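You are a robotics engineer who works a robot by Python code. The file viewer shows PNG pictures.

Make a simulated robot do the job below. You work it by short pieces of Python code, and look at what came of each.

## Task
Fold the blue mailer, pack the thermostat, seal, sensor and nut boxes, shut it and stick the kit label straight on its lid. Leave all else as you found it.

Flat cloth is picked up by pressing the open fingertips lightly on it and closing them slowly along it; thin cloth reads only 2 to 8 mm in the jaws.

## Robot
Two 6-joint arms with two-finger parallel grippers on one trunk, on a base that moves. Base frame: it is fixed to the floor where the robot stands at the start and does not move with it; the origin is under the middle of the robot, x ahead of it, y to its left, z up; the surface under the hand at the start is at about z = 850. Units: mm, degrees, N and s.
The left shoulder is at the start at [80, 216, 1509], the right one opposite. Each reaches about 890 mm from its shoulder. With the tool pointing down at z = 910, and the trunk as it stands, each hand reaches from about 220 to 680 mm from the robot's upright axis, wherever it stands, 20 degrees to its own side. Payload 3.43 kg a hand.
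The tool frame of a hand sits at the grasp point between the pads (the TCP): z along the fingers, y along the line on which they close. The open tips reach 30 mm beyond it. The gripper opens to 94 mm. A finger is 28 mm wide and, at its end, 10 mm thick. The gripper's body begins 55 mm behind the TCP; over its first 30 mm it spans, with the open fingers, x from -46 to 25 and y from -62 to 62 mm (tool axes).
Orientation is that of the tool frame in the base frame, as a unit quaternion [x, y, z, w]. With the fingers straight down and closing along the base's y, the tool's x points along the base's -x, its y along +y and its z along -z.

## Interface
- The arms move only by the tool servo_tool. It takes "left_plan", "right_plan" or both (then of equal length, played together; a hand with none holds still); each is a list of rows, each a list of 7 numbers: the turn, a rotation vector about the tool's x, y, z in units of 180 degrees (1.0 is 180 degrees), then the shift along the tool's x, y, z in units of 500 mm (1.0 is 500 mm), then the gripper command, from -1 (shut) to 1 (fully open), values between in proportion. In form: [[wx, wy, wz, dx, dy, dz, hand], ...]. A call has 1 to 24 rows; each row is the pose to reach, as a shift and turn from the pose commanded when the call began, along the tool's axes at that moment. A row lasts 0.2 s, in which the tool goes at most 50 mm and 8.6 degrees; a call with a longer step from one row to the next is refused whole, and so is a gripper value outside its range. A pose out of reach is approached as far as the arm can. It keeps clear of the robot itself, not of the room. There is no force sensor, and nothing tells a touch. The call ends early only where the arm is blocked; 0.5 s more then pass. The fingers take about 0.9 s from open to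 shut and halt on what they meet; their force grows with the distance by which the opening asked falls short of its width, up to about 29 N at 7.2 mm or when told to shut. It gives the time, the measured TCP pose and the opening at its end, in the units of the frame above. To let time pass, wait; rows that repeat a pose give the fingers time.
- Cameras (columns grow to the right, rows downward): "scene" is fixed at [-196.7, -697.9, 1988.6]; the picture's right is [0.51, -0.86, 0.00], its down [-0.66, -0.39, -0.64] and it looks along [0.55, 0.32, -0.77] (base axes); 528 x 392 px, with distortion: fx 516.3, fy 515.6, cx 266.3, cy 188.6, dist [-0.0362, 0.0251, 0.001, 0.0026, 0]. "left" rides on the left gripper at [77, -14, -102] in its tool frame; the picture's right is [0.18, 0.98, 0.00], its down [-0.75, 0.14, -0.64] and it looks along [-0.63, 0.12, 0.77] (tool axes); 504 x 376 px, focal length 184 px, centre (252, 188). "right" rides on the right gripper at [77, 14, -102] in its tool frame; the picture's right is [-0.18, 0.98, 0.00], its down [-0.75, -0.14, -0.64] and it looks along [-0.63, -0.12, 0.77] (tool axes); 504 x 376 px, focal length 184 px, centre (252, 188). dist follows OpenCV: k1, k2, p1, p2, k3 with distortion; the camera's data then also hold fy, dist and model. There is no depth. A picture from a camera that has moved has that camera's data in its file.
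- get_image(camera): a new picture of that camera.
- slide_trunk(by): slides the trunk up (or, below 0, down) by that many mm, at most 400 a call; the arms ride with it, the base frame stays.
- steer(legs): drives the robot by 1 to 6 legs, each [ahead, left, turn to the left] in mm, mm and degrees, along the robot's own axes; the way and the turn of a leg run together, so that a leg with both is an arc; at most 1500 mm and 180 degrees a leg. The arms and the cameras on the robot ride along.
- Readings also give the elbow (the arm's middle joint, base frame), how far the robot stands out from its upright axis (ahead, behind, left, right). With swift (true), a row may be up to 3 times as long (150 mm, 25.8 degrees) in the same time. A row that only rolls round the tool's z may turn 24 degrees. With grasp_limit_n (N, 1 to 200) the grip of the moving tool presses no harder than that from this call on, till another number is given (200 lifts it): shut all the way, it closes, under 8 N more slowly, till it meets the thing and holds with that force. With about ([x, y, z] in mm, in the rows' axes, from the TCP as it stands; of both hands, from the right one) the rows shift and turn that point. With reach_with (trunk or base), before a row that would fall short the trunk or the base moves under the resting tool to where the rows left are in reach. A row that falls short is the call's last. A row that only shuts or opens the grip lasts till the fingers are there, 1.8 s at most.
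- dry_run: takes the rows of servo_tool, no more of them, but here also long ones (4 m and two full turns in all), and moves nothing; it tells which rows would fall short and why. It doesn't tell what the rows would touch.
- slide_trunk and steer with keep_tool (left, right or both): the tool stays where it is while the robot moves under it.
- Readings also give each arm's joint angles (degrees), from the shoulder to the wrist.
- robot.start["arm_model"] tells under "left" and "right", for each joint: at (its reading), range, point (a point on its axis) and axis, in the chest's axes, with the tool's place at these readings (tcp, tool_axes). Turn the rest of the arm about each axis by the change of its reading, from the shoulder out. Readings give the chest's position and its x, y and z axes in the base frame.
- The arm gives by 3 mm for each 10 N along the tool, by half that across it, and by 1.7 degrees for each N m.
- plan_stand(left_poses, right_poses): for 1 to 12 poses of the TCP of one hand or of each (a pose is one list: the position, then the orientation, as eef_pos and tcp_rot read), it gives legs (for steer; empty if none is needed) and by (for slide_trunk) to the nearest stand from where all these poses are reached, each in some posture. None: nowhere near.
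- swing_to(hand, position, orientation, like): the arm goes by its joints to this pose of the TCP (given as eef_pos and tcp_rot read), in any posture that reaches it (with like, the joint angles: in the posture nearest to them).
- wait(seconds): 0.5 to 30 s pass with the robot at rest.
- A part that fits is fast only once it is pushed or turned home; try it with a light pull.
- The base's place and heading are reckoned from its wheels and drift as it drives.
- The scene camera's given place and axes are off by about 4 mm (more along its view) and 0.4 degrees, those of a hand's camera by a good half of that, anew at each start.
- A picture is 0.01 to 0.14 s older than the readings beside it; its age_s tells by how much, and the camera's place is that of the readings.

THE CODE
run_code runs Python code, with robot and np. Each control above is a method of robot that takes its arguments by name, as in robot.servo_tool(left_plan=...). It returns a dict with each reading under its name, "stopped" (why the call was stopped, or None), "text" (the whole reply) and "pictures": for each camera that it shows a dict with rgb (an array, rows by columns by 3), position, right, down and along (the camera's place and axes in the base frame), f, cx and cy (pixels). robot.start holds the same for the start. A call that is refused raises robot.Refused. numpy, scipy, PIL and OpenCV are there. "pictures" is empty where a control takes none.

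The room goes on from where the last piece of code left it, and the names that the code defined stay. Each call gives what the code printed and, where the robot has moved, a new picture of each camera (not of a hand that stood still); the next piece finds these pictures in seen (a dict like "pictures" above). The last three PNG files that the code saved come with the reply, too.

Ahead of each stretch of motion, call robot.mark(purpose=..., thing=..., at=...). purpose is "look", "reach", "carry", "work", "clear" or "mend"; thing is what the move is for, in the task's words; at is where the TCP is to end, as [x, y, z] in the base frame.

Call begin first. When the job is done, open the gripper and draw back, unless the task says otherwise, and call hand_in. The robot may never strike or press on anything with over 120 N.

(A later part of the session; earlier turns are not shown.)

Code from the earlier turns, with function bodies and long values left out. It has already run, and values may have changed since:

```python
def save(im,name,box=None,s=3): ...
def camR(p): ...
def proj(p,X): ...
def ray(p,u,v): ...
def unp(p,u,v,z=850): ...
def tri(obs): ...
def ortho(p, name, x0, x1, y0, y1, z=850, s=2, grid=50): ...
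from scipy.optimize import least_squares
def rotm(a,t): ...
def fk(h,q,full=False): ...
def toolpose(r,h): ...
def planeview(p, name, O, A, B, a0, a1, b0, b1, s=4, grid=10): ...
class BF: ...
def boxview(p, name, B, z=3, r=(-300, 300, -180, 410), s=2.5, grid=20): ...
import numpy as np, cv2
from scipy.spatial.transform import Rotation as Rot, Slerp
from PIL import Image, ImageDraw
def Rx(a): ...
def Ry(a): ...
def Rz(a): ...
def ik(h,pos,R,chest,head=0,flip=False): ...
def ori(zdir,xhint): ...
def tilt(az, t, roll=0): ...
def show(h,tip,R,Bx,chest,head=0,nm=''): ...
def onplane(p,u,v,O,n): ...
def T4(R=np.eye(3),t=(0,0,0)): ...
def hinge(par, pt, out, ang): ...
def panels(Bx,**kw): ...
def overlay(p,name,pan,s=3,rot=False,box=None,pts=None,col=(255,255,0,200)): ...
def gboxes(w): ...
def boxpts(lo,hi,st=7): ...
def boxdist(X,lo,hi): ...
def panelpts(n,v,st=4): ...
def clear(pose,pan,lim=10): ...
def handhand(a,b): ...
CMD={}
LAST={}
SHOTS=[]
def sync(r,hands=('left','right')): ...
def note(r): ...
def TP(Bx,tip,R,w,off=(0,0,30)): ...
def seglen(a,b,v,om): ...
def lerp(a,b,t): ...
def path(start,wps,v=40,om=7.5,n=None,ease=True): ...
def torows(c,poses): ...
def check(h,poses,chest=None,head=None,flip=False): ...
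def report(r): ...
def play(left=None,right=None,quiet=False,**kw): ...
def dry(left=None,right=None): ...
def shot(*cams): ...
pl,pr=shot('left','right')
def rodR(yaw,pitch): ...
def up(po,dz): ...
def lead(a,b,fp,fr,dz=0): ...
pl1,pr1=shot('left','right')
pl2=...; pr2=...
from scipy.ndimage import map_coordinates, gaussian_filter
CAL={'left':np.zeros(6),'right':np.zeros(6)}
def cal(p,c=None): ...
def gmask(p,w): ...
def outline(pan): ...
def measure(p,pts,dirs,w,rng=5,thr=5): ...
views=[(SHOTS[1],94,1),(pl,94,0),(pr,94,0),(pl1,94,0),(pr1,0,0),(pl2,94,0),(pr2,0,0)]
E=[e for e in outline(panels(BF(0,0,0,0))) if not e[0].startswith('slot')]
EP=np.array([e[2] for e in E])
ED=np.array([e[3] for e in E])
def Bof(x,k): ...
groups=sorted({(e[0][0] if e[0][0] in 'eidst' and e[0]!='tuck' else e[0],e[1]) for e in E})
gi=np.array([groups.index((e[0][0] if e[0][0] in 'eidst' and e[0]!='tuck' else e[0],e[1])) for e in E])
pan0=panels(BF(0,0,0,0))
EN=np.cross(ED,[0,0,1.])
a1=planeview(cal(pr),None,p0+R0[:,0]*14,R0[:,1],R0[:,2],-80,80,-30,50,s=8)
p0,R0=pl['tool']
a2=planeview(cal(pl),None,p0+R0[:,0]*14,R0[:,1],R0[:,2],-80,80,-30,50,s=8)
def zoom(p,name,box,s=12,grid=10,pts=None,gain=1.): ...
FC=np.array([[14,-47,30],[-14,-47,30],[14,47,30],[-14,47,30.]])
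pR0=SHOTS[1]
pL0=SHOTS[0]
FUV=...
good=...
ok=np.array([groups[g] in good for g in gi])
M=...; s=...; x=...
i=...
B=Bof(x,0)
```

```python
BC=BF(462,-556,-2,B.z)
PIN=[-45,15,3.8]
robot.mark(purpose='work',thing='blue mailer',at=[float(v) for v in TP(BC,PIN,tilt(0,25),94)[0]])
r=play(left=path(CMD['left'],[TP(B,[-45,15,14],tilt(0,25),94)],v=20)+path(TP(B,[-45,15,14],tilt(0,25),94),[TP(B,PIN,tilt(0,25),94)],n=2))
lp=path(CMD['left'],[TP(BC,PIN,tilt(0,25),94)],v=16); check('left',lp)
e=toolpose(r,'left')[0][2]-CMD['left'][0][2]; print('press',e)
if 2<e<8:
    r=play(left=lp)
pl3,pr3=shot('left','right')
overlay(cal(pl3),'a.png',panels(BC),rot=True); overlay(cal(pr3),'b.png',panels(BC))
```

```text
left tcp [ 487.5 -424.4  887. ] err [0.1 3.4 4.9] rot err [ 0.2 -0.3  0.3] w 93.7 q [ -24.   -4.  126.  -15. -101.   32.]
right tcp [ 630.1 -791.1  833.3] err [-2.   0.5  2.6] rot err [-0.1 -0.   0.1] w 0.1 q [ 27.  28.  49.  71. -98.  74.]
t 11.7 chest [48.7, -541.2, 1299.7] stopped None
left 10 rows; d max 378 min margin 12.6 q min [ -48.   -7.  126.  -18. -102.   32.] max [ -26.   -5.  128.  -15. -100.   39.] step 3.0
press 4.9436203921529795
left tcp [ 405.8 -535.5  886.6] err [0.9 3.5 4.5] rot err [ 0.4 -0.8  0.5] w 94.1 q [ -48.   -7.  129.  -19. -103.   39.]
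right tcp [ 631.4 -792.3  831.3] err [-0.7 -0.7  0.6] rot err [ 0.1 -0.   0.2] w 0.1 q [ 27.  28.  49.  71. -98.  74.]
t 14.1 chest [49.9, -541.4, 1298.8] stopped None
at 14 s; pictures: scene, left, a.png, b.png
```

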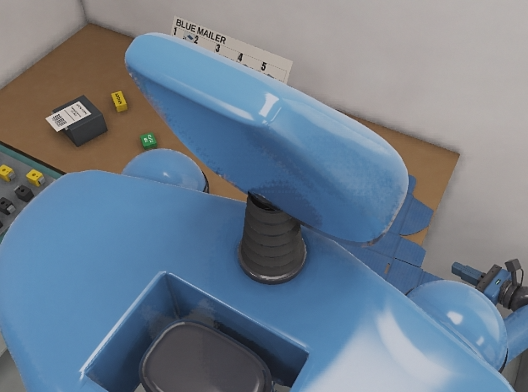

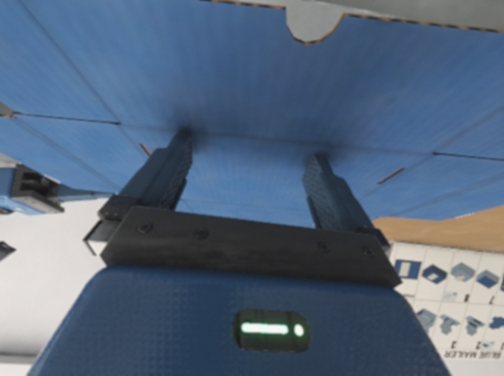

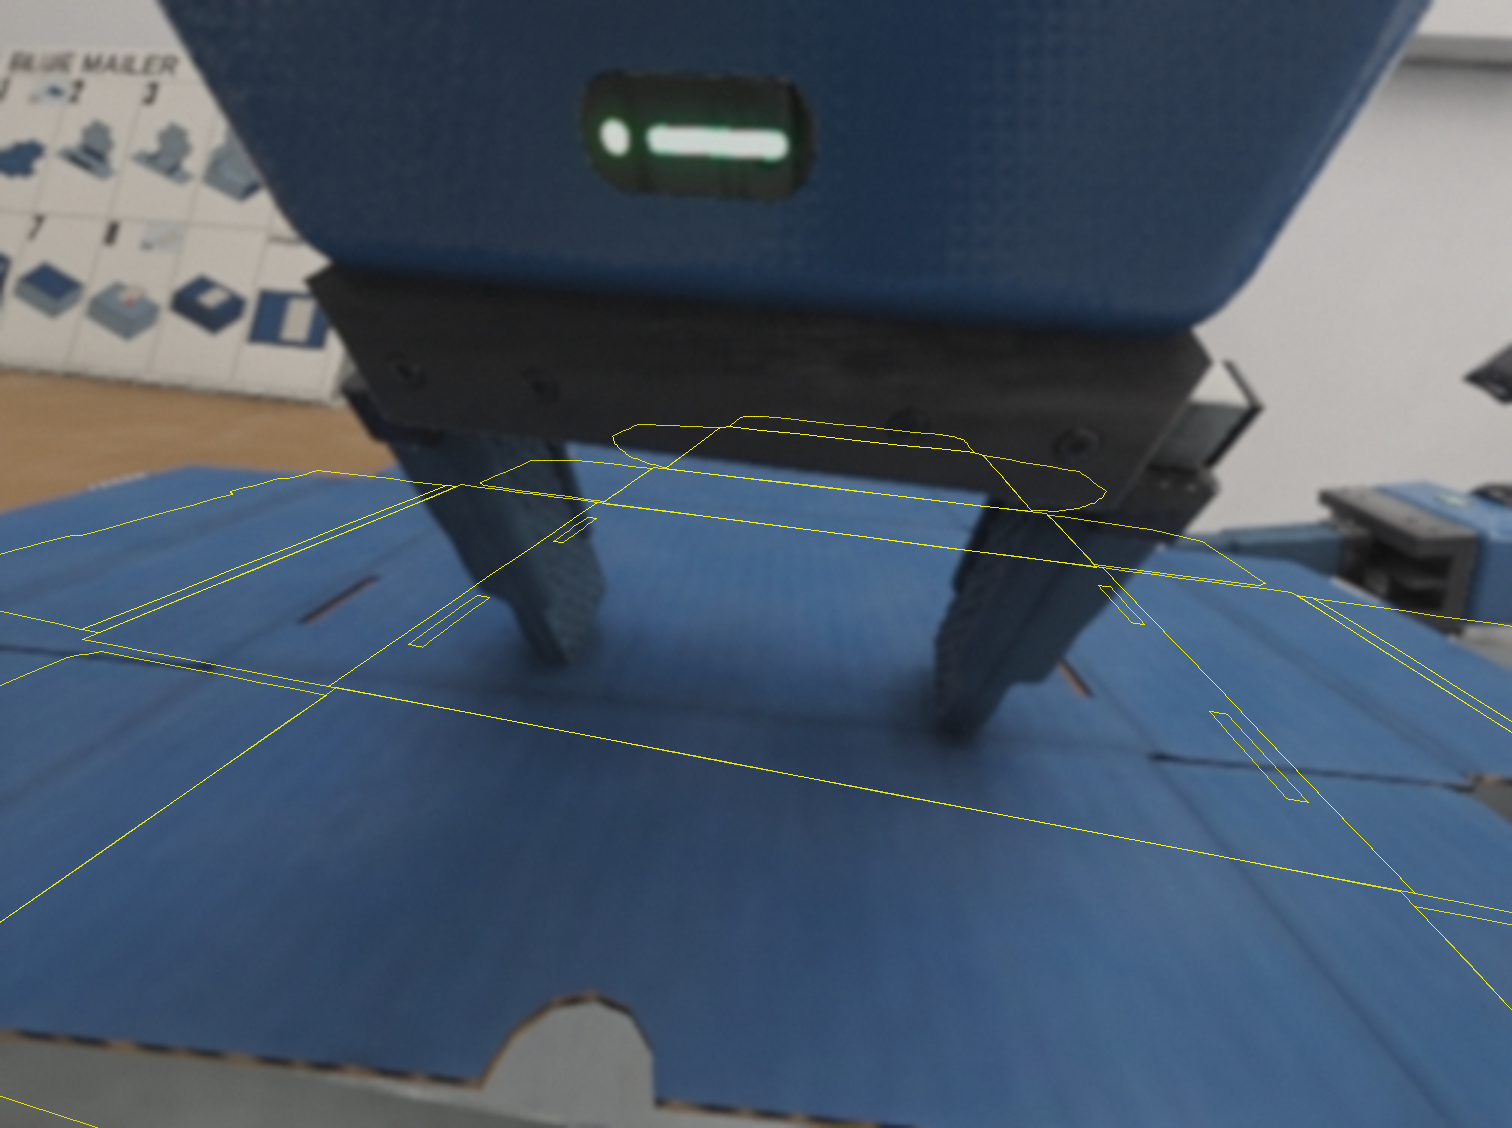

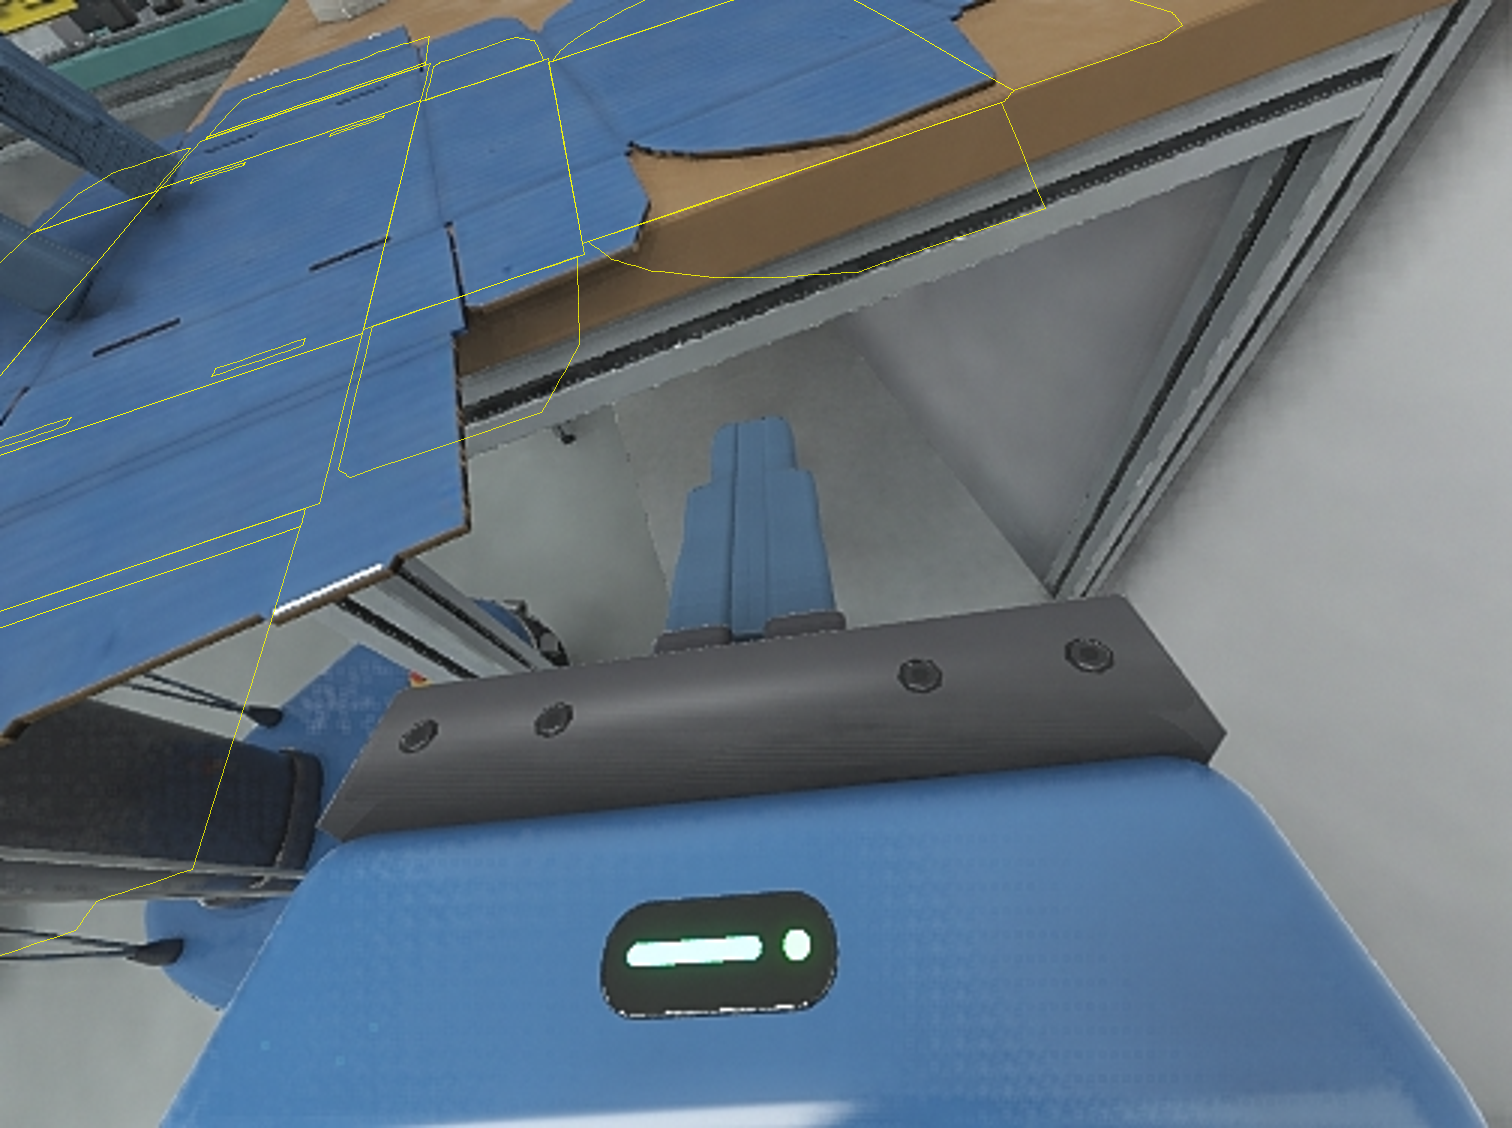

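```python
def fitflat(views,B0,rngs=(9,5,4)):
    x=np.array([B0.x,B0.y,B0.a])
    for rg in rngs:
        Bx=BF(*x,B0.z); M=[[a for a in measure(p,Bx.w(EP),ED@Bx.R.T,w,rng=rg) if ok[a[0]]] for p,w in views]
        def res(x):
            return np.concatenate([((proj(cal(p),BF(*x,B0.z).w(EP[[a[0] for a in m]]))-np.array([a[1] for a in m]))*np.array([a[2] for a in m])).sum(1) for (p,w),m in zip(views,M) if m])
        s=least_squares(res,x,loss='soft_l1',f_scale=.5); x=s.x
    print([len(m) for m in M],np.std(s.fun).round(2),x.round(2)); return BF(*x,B0.z)
def rot180(u,v,s=3): return 503-(u/s-.5),375-(v/s-.5)
a=unp(cal(pl3),*rot180(1150,757),853.4); b=unp(cal(pl3),*rot180(215,667),853.4); c=unp(cal(pr3),448/3,224/3,853.4); print(a,b,c)
ang=np.degrees(np.arctan2(b[1]-a[1],b[0]-a[0]))-90
m=(a+b)/2+78*np.array([np.cos(np.radians(ang)),np.sin(np.radians(ang)),0])
B=fitflat([(pl3,94),(pr3,0)],BF(m[0],m[1],ang,B.z))
overlay(cal(pr3),'b.png',panels(B)); 
p,R=toolpose(LAST,'left'); print([B.b(p+R@[14,s*52,30]).round(1) for s in(1,-1)])
```

```text
[ 408.24631524 -636.53599064  853.4       ] [ 388.32988487 -404.40773136  853.4       ] [ 563.9388538  -622.42150398  853.4       ]
[34, 116] 0.8 [ 475.83 -511.49    5.05]
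[array([-65.4,  34.1,   2.9]), array([-77.4, -69.2,   2. ])]
at 14 s; pictures: b.png
```

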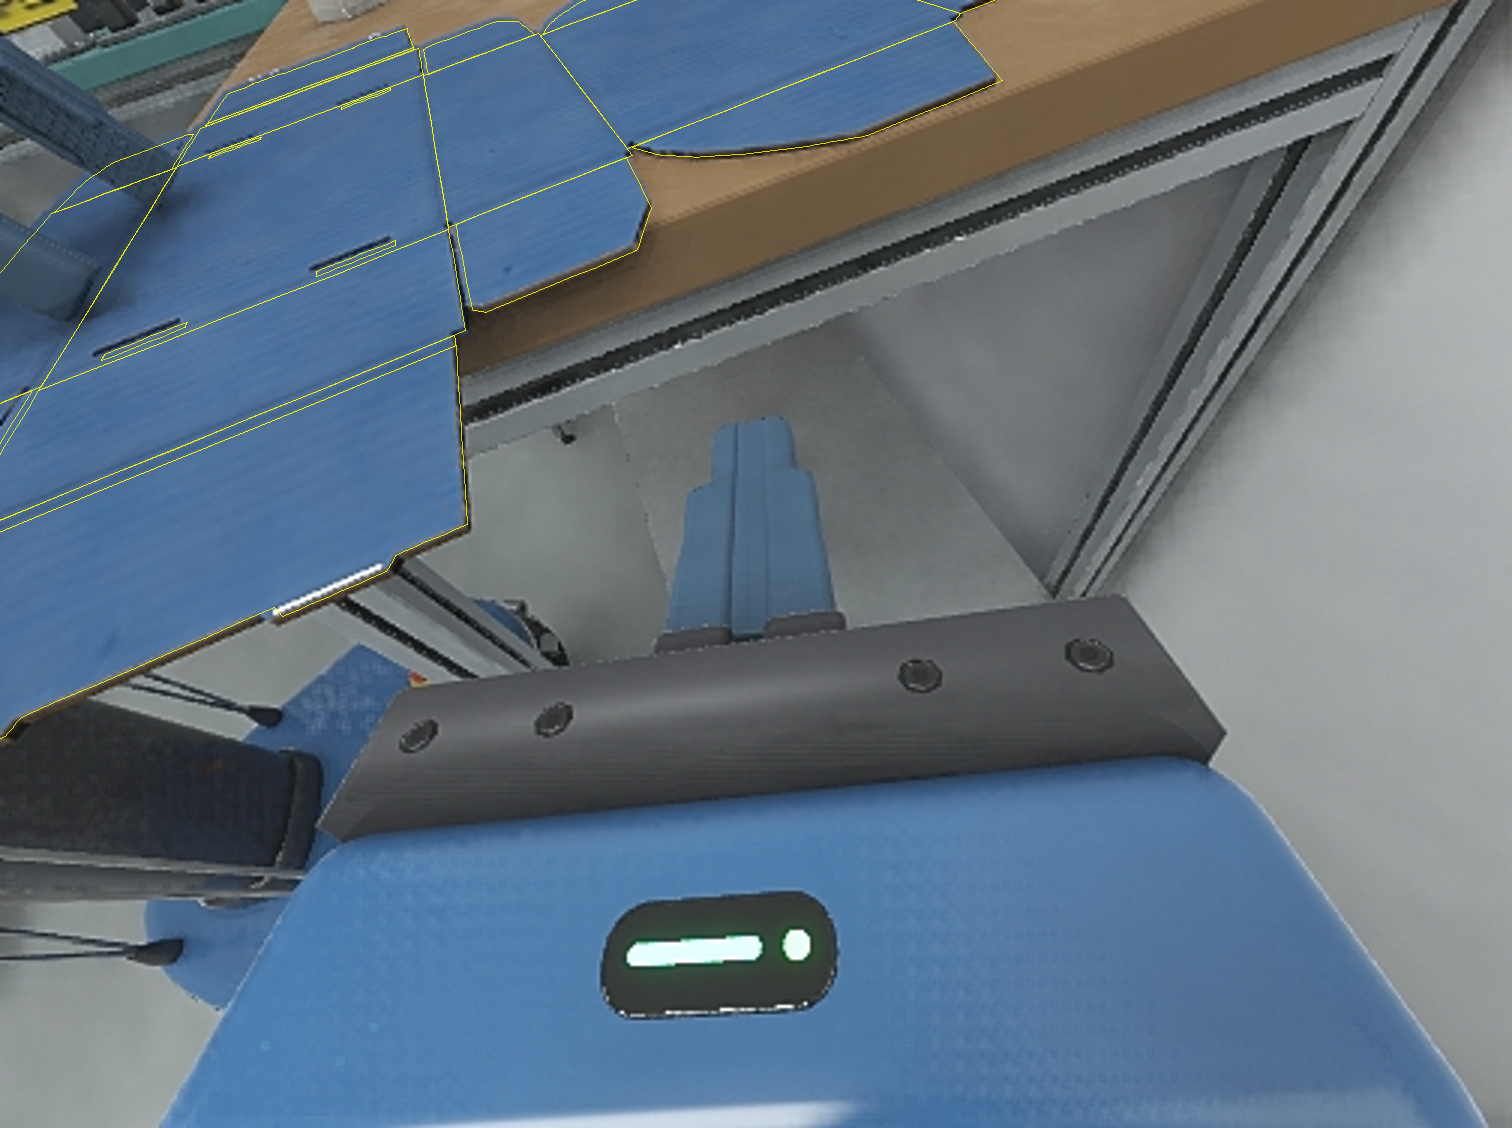

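```python
r=robot.get_image(camera='left'); print([k for k in r.keys()])
TL=tilt(0,30)
for th in(110,120): print(th,clear(TP(B,[0,20,9.4],TL,94),panels(B,b=th),25))
c=CMD['left']
w1=(c[0]+[3,0,12],c[1],94.); w2=TP(B,[0,20,17],TL,94)
robot.mark(purpose='work',thing='blue mailer',at=[float(v) for v in TP(BC,[0,20,3],TL,94)[0]])
r=play(left=path(c,[w1,w2],v=25))
e=toolpose(r,'left')[0]-CMD['left'][0]
```

```text
['stopped', 'text', 'taken', 'pictures']
110 {'f+/base': 0.3, 'f-/base': 0.3, 'g+/base': 22.5, 'g-/base': 22.5}
120 {'f+/base': 0.3, 'f-/base': 0.3, 'g+/base': 22.5, 'g-/base': 22.5, 'body/lid': 15.4, 'body2/lid': 11.4, 'wrist/lid': 13.4, 'body2/tuck': 19.5, 'wrist/tuck': 13.4}
left tcp [ 459.8 -490.2  893.6] err [ 0.7  2.7 -0.4] rot err [ 0.1 -0.2  0.2] w 94.1 q [-38.  -6. 128. -20. -98.  36.]
right tcp [ 631.7 -792.7  830.9] err [-0.4 -1.1  0.2] rot err [0.  0.  0.2] w 0.1 q [ 27.  28.  49.  71. -98.  74.]
t 15.5 chest [50.0, -541.5, 1299.2] stopped None
at 16 s; pictures: scene, left
```

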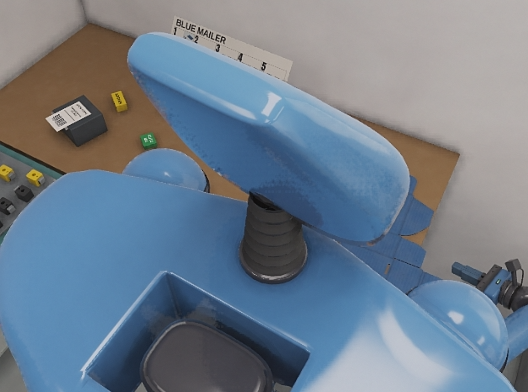

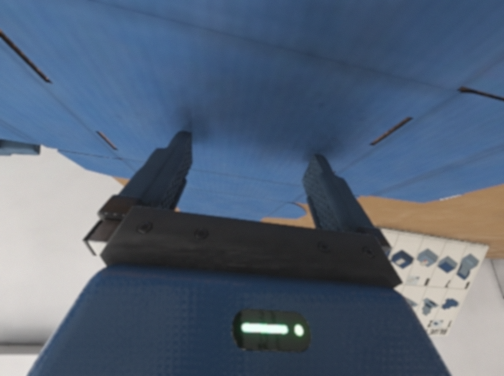

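```python
sync(r,['left'])
PIN=[0,20,3.4]
BT=BF(461,-561,-3.5,B.z)
a=TP(B,PIN,TL,94)
r=play(left=path(CMD['left'],[a],n=2)+[a]+path(a,[TP(BT,PIN,TL,94)],v=8))
pl3,pr3=shot('left','right')
B=fitflat([(pl3,94),(pr3,0)],BF(462,-555,-2,B.z),rngs=(14,9,5,4))
overlay(cal(pl3),'a.png',panels(B),rot=True); overlay(cal(pr3),'b.png',panels(B))
```

```text
left tcp [ 447.2 -539.5  885.3] err [-0.   0.6  4.9] rot err [-0.  -0.4  0.4] w 93.8 q [-44.  -5. 125. -19. -96.  35.]
right tcp [ 631.  -792.4  831.5] err [-1.1 -0.8  0.8] rot err [-0.1 -0.1  0.2] w 0.1 q [ 27.  28.  49.  71. -98.  74.]
t 18.0 chest [47.9, -541.0, 1300.1] stopped None
[20, 100] 0.69 [ 463.68 -546.32    2.05]
at 18 s; pictures: scene, left, a.png, b.png
```

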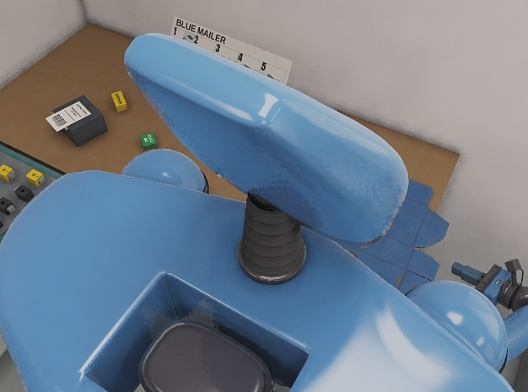

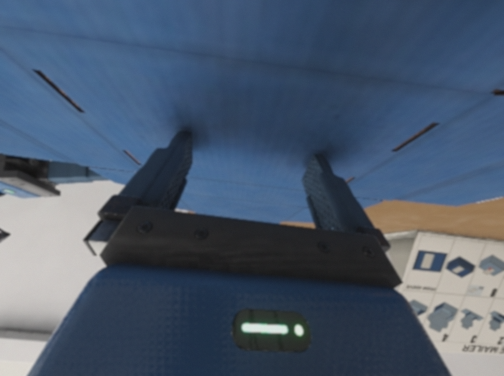

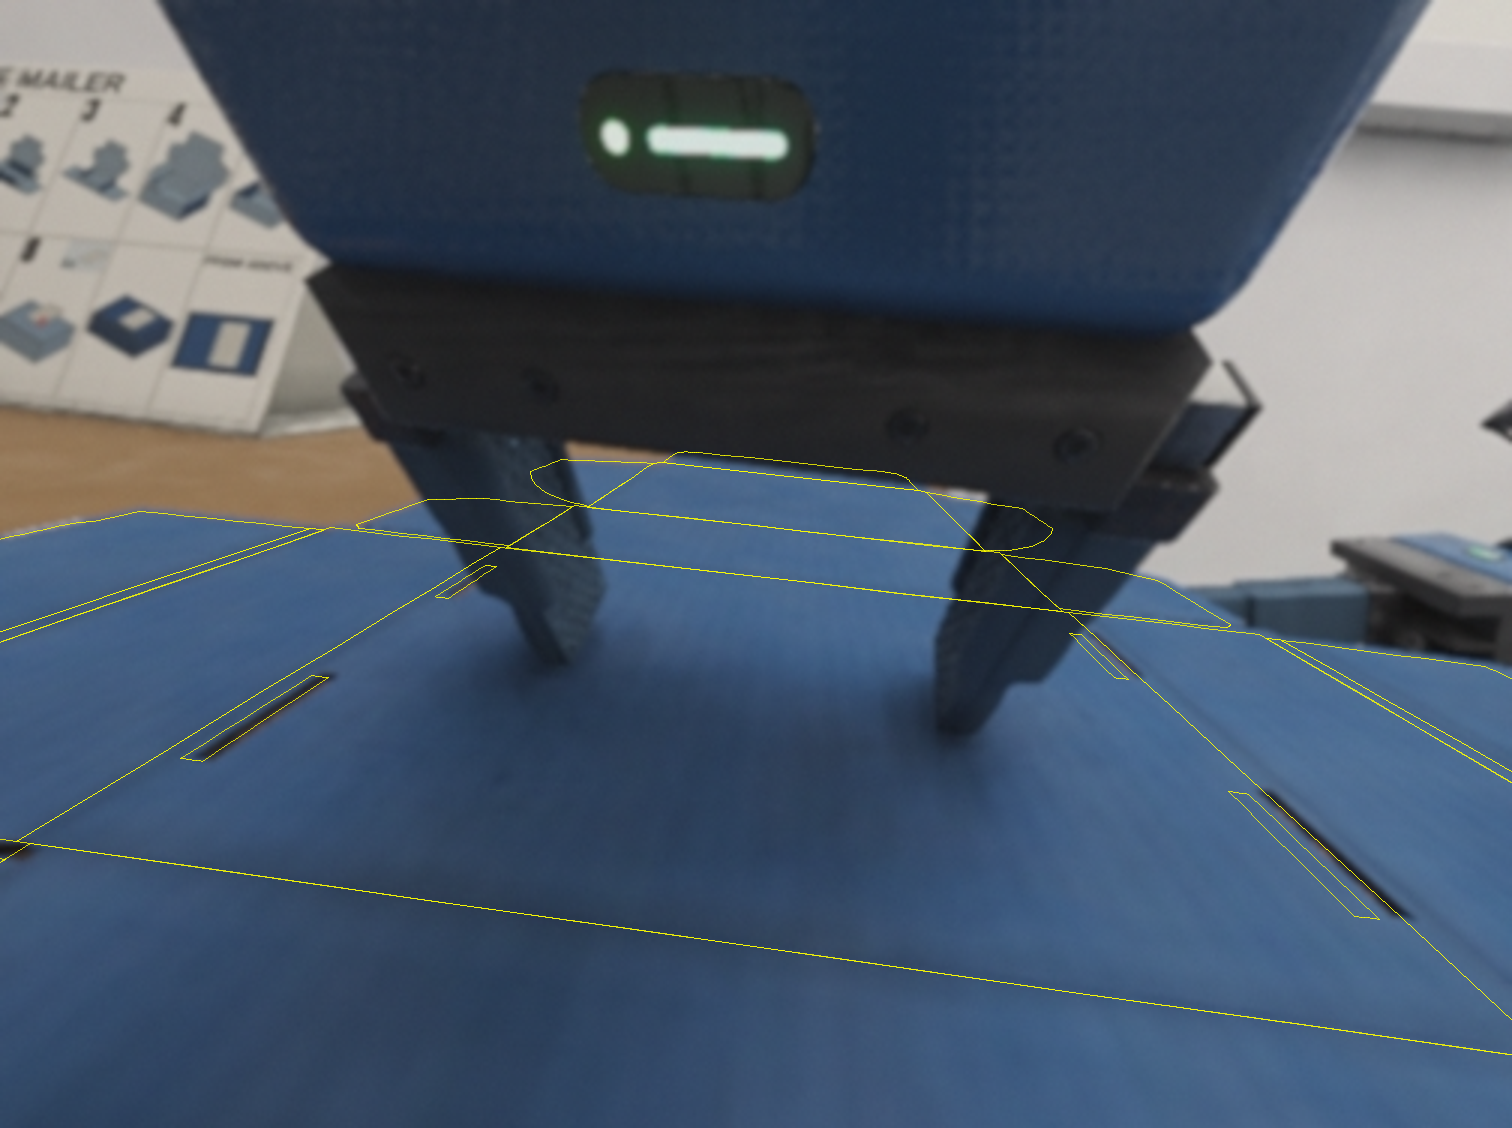

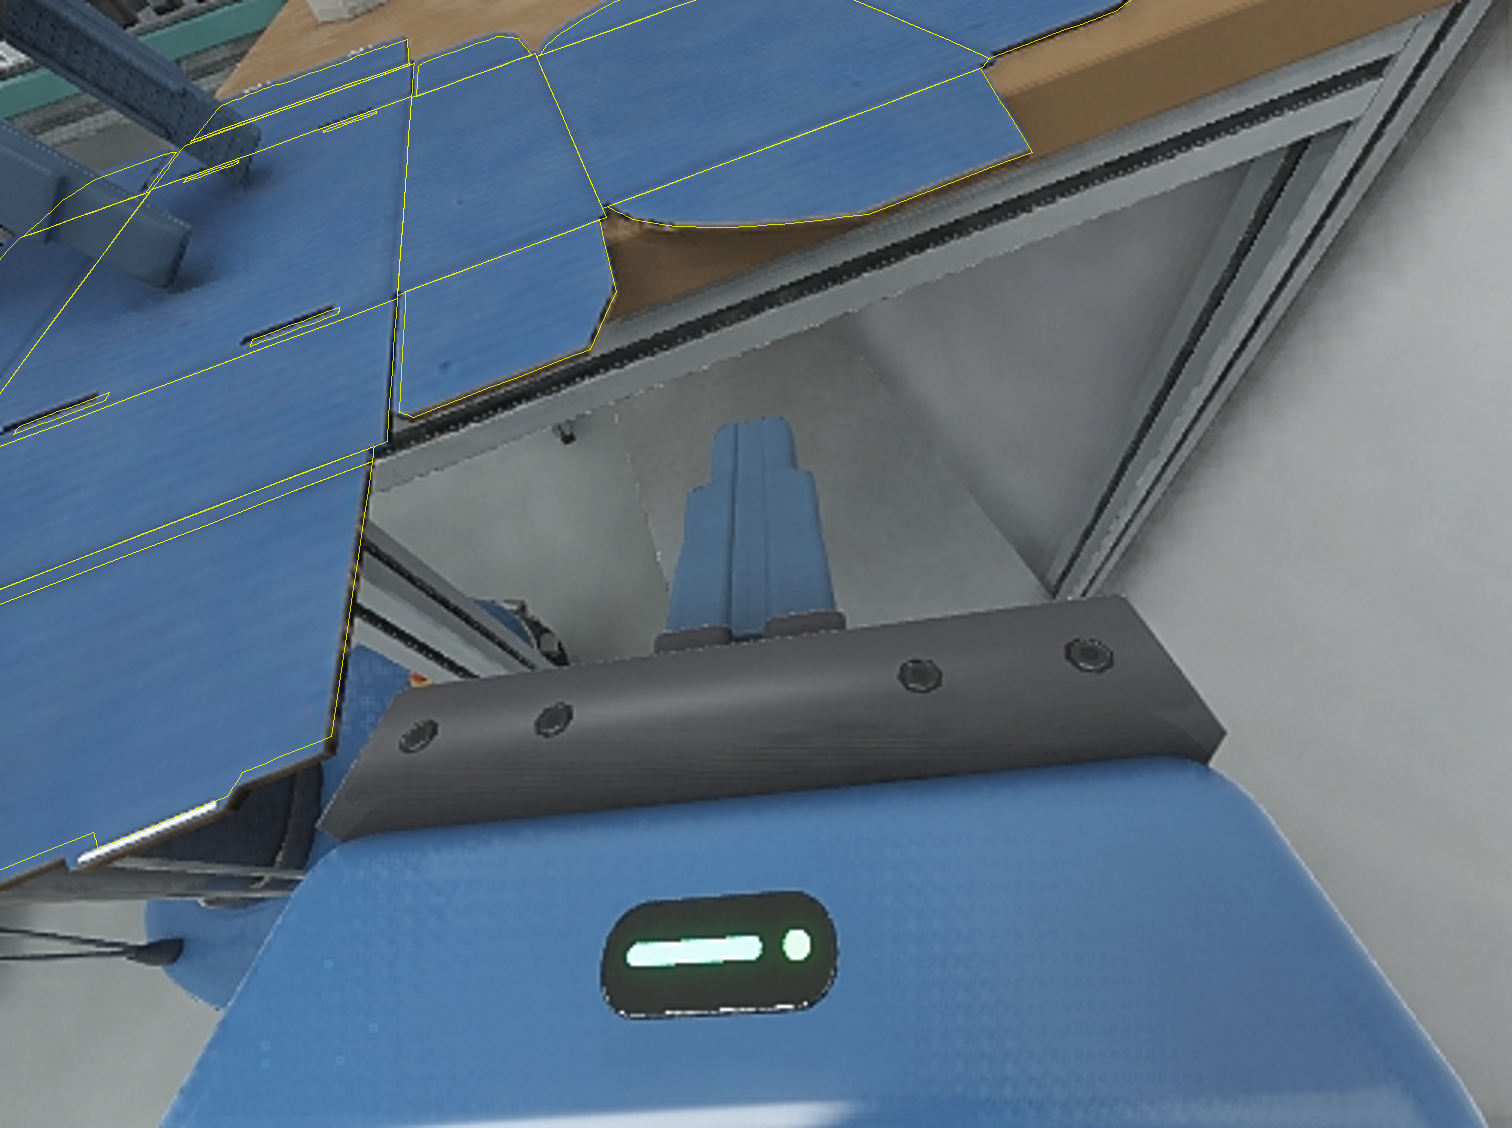

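```python
c=CMD['left']; tip=c[0]+c[1]@[0,0,30]
Rn=Rz(-4.5)@c[1]; Ln=(tip+[0,-25,-.8]-Rn@[0,0,30],Rn,94.)
Bn=BF(464,-565,-0.3,B.z)
Rn_=TP(Bn,[200,-112,-33],rodR(6,14),0)
print(clear(Rn_,panels(Bn),15))
lp=path(c,[Ln],n=7); rp=path(CMD['right'],[Rn_],n=7); check('left',lp); check('right',rp); dry(lp,rp)
```

```text
{'body/ebr': -4.0, 'f+/dr': 13.2, 'f-/dr': 13.1, 'g+/dr': 4.9, 'g-/dr': 6.6}
left 7 rows; d max 397 min margin 20.2 q min [-46.  -5. 122. -19. -95.  33.] max [-44.  -3. 124. -18. -94.  34.] step 0.0
right 7 rows; d max 680 min margin 18.0 q min [ 16.  30.  24.  71. -97.  63.] max [ 26.  40.  46.  73. -93.  73.] step 6.0
every row is in reach
at 18 s; pictures: scene
```

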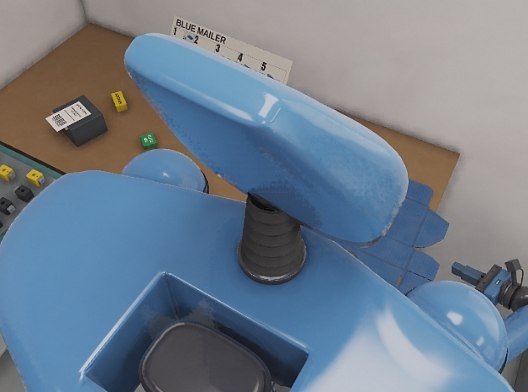

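```python
Rn_=TP(Bn,[197,-119,-35],rodR(6,15),0); print(clear(Rn_,panels(Bn),15))
rp=path(CMD['right'],[Rn_],n=7); check('right',rp)
robot.mark(purpose='reach',thing='blue mailer back wall',at=[float(v) for v in Rn_[0]])
r=play(lp,rp)
pl3,pr3=shot('left','right')
B=fitflat([(pl3,94),(pr3,0)],Bn,rngs=(12,9,5,4))
boxview(cal(pl3),'a.png',B,z=2.4,r=(-200,200,-130,100),s=3,grid=10); overlay(cal(pr3),'b.png',panels(B))
```

```text
{'body/ebr': 1.7, 'f+/dr': 14.7, 'f-/dr': 14.7, 'g+/dr': 7.8, 'g-/dr': 9.7}
right 7 rows; d max 678 min margin 18.0 q min [ 17.  30.  27.  71. -97.  64.] max [ 26.  39.  46.  72. -93.  73.] step 5.0
left tcp [ 445.7 -563.5  886.6] err [-1.7  0.4  7. ] rot err [-0.  -0.2  0.5] w 93.5 q [-46.  -3. 123. -18. -96.  33.]
right tcp [ 656.8 -713.7  824.1] err [-0.4  0.1  0.3] rot err [-0.1  0.1 -0.1] w 0.1 q [ 17.  37.  31.  72. -94.  66.]
t 20.6 chest [47.7, -541.1, 1300.1] stopped None
[27, 112] 1.36 [ 463.54 -569.26    0.83]
at 21 s; pictures: scene, right, left, a.png, b.png
```

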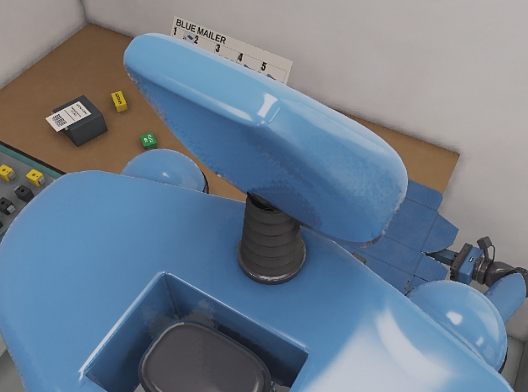

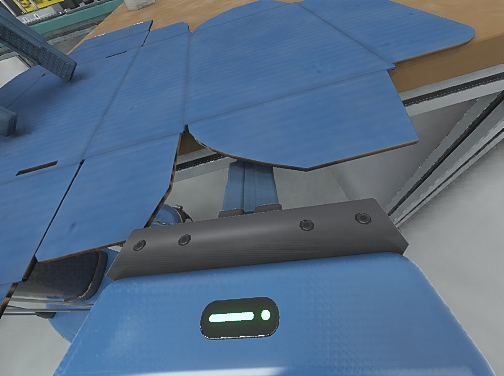

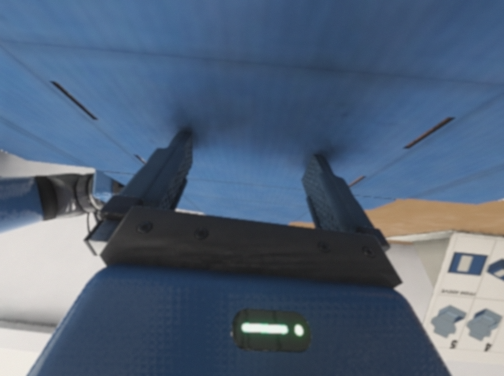

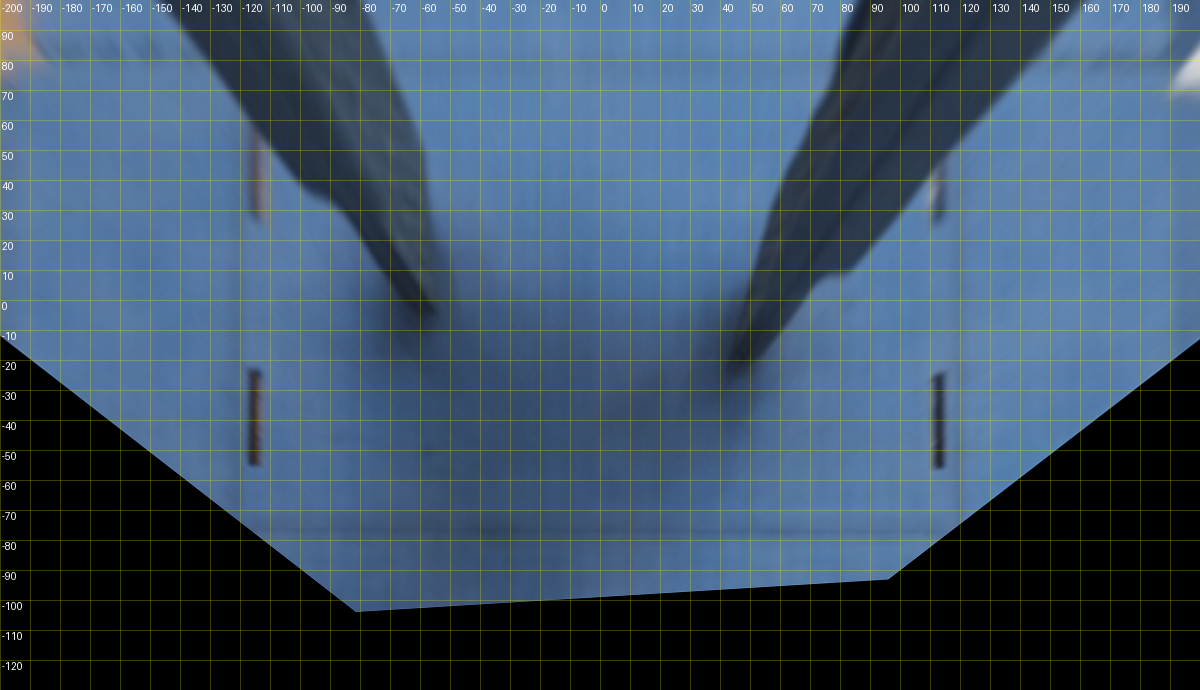

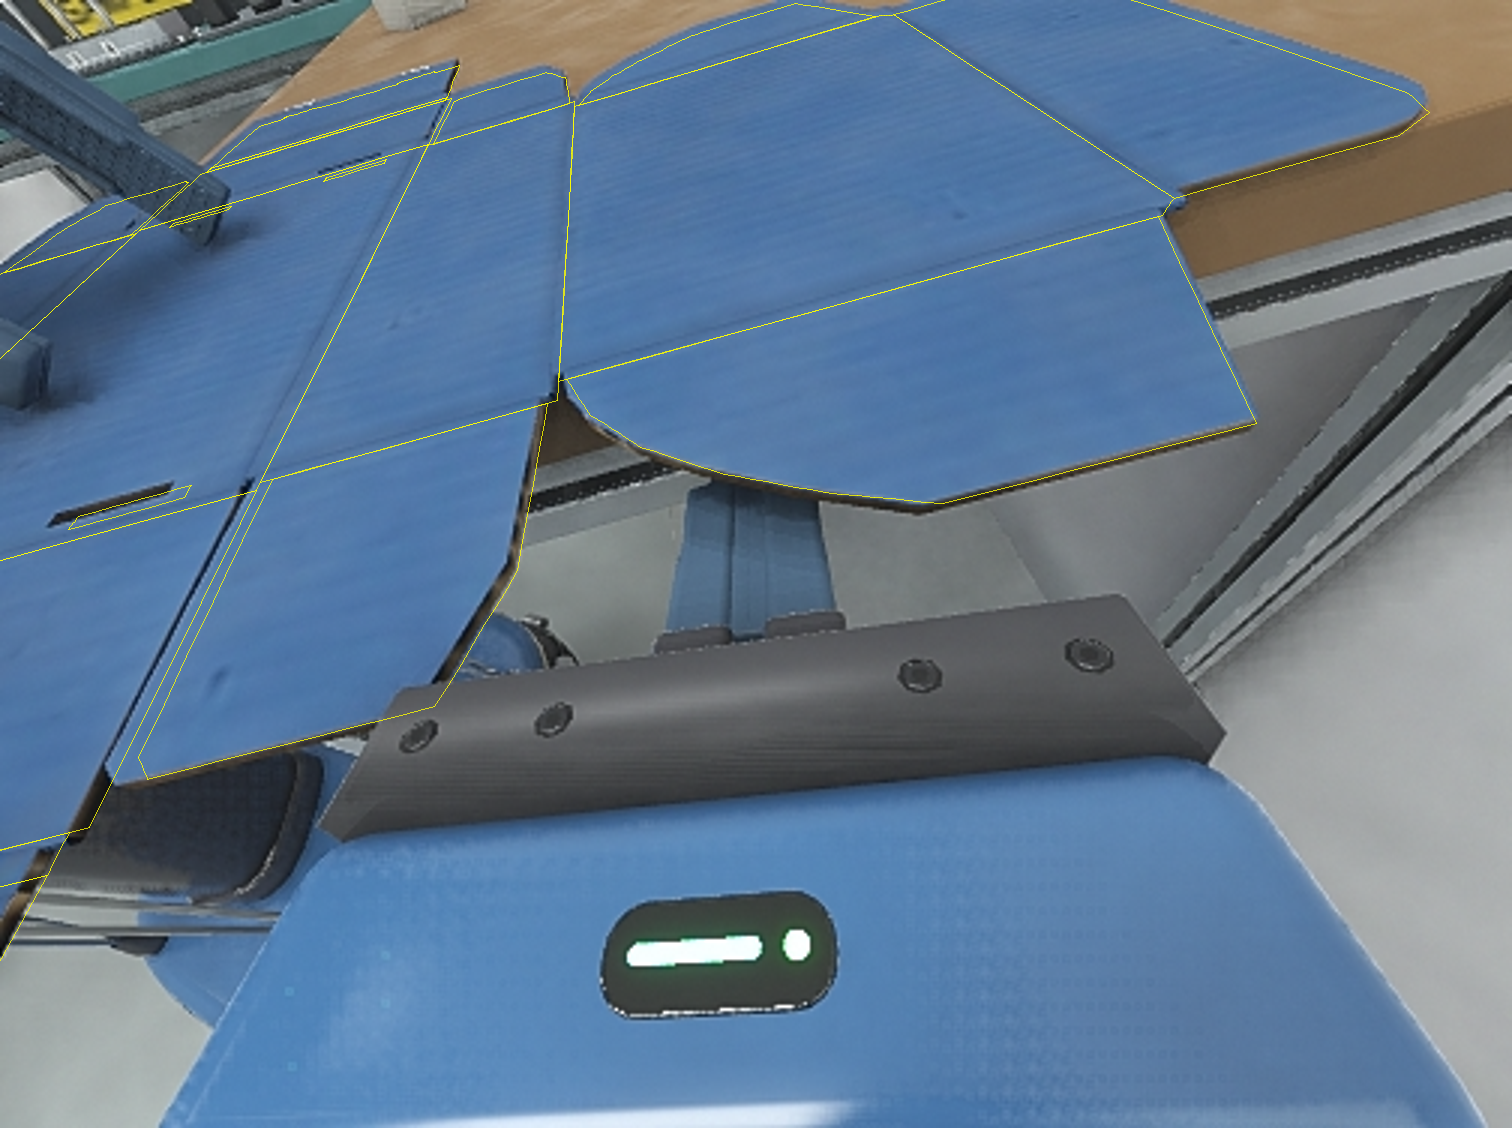

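```python
B=BF(464,-567.5,0.8,851.5)
print(B.b(CMD['right'][0]+CMD['right'][1]@[0,0,30]))
def rodpose(th,r=120,c=None,Y=None):
    t=np.radians(th)
    if c is None: c=np.interp(th,[0,30,60,90,130],[20,21,19,14,18])
    if Y is None: Y=np.interp(th,[0,10,25,60,85],[-116,-114,-106,-104,-96])
    yaw=np.interp(th,[0,40,80],[6,3,-1]); pit=np.interp(th,[0,30,90],[15,10,10])
    return TP(B,[77+r*np.cos(t)+c*np.sin(t),Y,r*np.sin(t)-c*np.cos(t)],rodR(yaw,pit),0)
for th in range(0,131,10):
    po=rodpose(th); print(th,clear(po,panels(B,b=th),8),handhand(po,CMD['left']),ik('right',po[0],po[1],LAST['chest position'])[:3])
```

```text
[ 194.71410509 -120.26020959  -35.432854  ]
0 {'body/ebr': 2.6, 'f+/lid': 7.4, 'f-/lid': 7.0, 'f+/dr': 0.0, 'f-/dr': -0.3, 'g+/dr': -6.6, 'g-/dr': -4.9} (180.4, 'body/f-') (array([ 16.24961701,  37.47393818,  32.63348989,  72.09094756, -94.93450998,  67.8702673 ]), np.float64(673.5153384977515), np.float64(20.065490019410603))
10 {'body/ebr': 4.2, 'f+/lid': 7.3, 'f-/lid': 5.4, 'f+/dr': 0.7, 'f-/dr': -0.2, 'g+/dr': -5.0, 'g-/dr': -5.6} (184.8, 'body/f-') (array([ 16.10501058,  36.63009787,  36.99282371,  73.81012892, -97.09837958,  71.24511808]), np.float64(668.4954984423485), np.float64(17.90162041581327))
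20 {'body/ebr': 1.9, 'f+/lid': 7.0, 'f-/lid': 3.5, 'f+/dr': 2.4, 'f-/dr': -0.2, 'g+/dr': -3.9, 'g-/dr': -6.9} (184.2, 'body/f-') (array([ 15.70877444,  34.87627611,  42.87318765,  75.88656754, -98.98728626,  75.40335118]), np.float64(660.2001100461199), np.float64(16.01271374194407))
30 {'body/ebr': 1.3, 'f+/lid': 7.9, 'f-/lid': 2.9, 'f+/dr': 4.5, 'f-/dr': 0.4, 'g+/dr': -2.1, 'g-/dr': -6.5} (182.0, 'body/f-') (array([  15.63555746,   32.98559669,   48.72236241,   78.06822898, -100.8920908 ,   79.45194474]), np.float64(650.2324765662697), np.float64(14.107909202324294))
40 {'body/ebr': 3.8, 'f-/lid': 2.1, 'f+/dr': 5.3, 'f-/dr': 0.0, 'g+/dr': -1.0, 'g-/dr': -7.3} (178.0, 'body/body') (array([  15.79031245,   30.47495448,   56.63082117,   79.05517334, -102.84679586,   84.67531685]), np.float64(634.081478335584), np.float64(12.153204135700989))
50 {'body/ebr': 6.7, 'f-/lid': 1.8, 'f+/dr': 6.9, 'f-/dr': -0.1, 'g+/dr': 1.0, 'g-/dr': -7.2} (171.4, 'body/body') (array([  16.02296021,   28.2047856 ,   63.59786278,   80.1303616 , -104.90897997,   89.20404603]), np.float64(617.3627924044407), np.float64(10.091020033042795))
60 {'f-/lid': 2.1, 'f-/dr': 0.5, 'g+/dr': 4.3, 'g-/dr': -6.5} (163.2, 'f-/body') (array([  16.35266725,   25.87067479,   70.08705087,   81.32807484, -106.8888038 ,   93.24535379]), np.float64(599.7500099670948), np.float64(8.11119620088742))
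70 {'f-/lid': 1.8, 'f-/dr': 1.0, 'g+/dr': 7.3, 'g-/dr': -5.6, 'body/dr': 5.5} (144.6, 'f-/body') (array([  16.51725453,   23.15220914,   76.58934303,   82.63372334, -108.55987161,   97.00969747]), np.float64(580.1864620266853), np.float64(6.440128390739304))
80 {'f-/lid': 2.3, 'f-/dr': 2.2, 'g-/dr': -3.5, 'body/dr': 2.5} (124.1, 'f-/body') (array([  16.75407842,   20.33701468,   82.43912058,   83.88329944, -110.12124832,  100.05242623]), np.float64(561.0009465946783), np.float64(4.878751683503054))
90 {'f-/lid': 2.8, 'f-/dr': 3.0, 'g-/dr': -2.2, 'body/dr': 0.9} (103.0, 'f-/body') (array([  17.40462118,   16.89032002,   88.34064154,   84.93396918, -110.98883157,  102.59597605]), np.float64(540.1782041419995), np.float64(4.011168427354974))
100 {'f-/lid': 1.5, 'f-/dr': 1.9, 'g-/dr': -2.0, 'body/dr': 1.2} (84.9, 'f-/body') (array([  18.22446546,   13.89002683,   92.73365459,   85.67871534, -111.88858848,  104.0178607 ]), np.float64(523.7545480558548), np.float64(3.1114115224768994))
110 {'f-/lid': 0.8, 'f-/dr': 1.1, 'g-/dr': -2.1, 'body/dr': 1.2} (67.7, 'f-/body') (array([  19.11273525,   10.87648011,   96.3723879 ,   86.16886891, -112.78063575,  104.62672112]), np.float64(509.5738806647506), np.float64(2.2193642526583233))
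120 {'f-/lid': 0.4, 'f-/dr': 0.7, 'g-/dr': -1.0, 'body/dr': 1.4} (52.6, 'f-/body') (array([  20.04996725,    7.90246369,   99.1911939 ,   86.35406758, -113.66406726,  104.39465859]), np.float64(498.23933738928963), np.float64(1.3359327444971996))
130 {'f+/lid': 7.5, 'f-/lid': -0.2, 'f-/dr': 0.9, 'g-/dr': -0.8, 'body/dr': 1.7} (41.1, 'f-/body') (array([  21.00850681,    5.04589512,  101.12821312,   86.19144252, -114.52081304,  103.32412207]), np.float64(490.27783803441775), np.float64(0.4791869642397728))
at 21 s; pictures: none, as the robot has not moved
```

```python
def rodpose(th,r=120,c=None,Y=None):
    t=np.radians(th)
    if c is None: c=np.interp(th,[0,30,60,90,130],[23,23,21,15,18])
    if Y is None: Y=np.interp(th,[0,10,25,60,85],[-117,-115,-108,-105,-98])
    yaw=np.interp(th,[0,40,80],[6,3,-1]); pit=np.interp(th,[0,30,90,130],[15,11,13,16])
    return TP(B,[77+r*np.cos(t)+c*np.sin(t),Y,r*np.sin(t)-c*np.cos(t)],rodR(yaw,pit),0)
robot.mark(purpose='work',thing='blue mailer back wall',at=[float(v) for v in rodpose(110)[0]])
r=play(right=path(CMD['right'],[rodpose(t) for t in range(0,51,5)],v=15))
pl3,pr3=shot('left','right')
overlay(cal(pl3),'a.png',panels(B,b=51),rot=True); overlay(cal(pr3),'b.png',panels(B,b=51))
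```

```text
left tcp [ 445.8 -563.8  886.6] err [-1.6  0.1  7. ] rot err [ 0.1 -0.2  0.5] w 93.5 q [-46.  -3. 123. -18. -96.  33.]
right tcp [ 634.  -700.1  934.5] err [-1.6  0.2 -1.1] rot err [ 0.1 -0.2 -0.1] w 0.1 q [  16.   28.   65.   79. -105.   90.]
t 22.7 chest [48.2, -541.1, 1300.1] stopped None
at 23 s; pictures: scene, right, a.png, b.png
```

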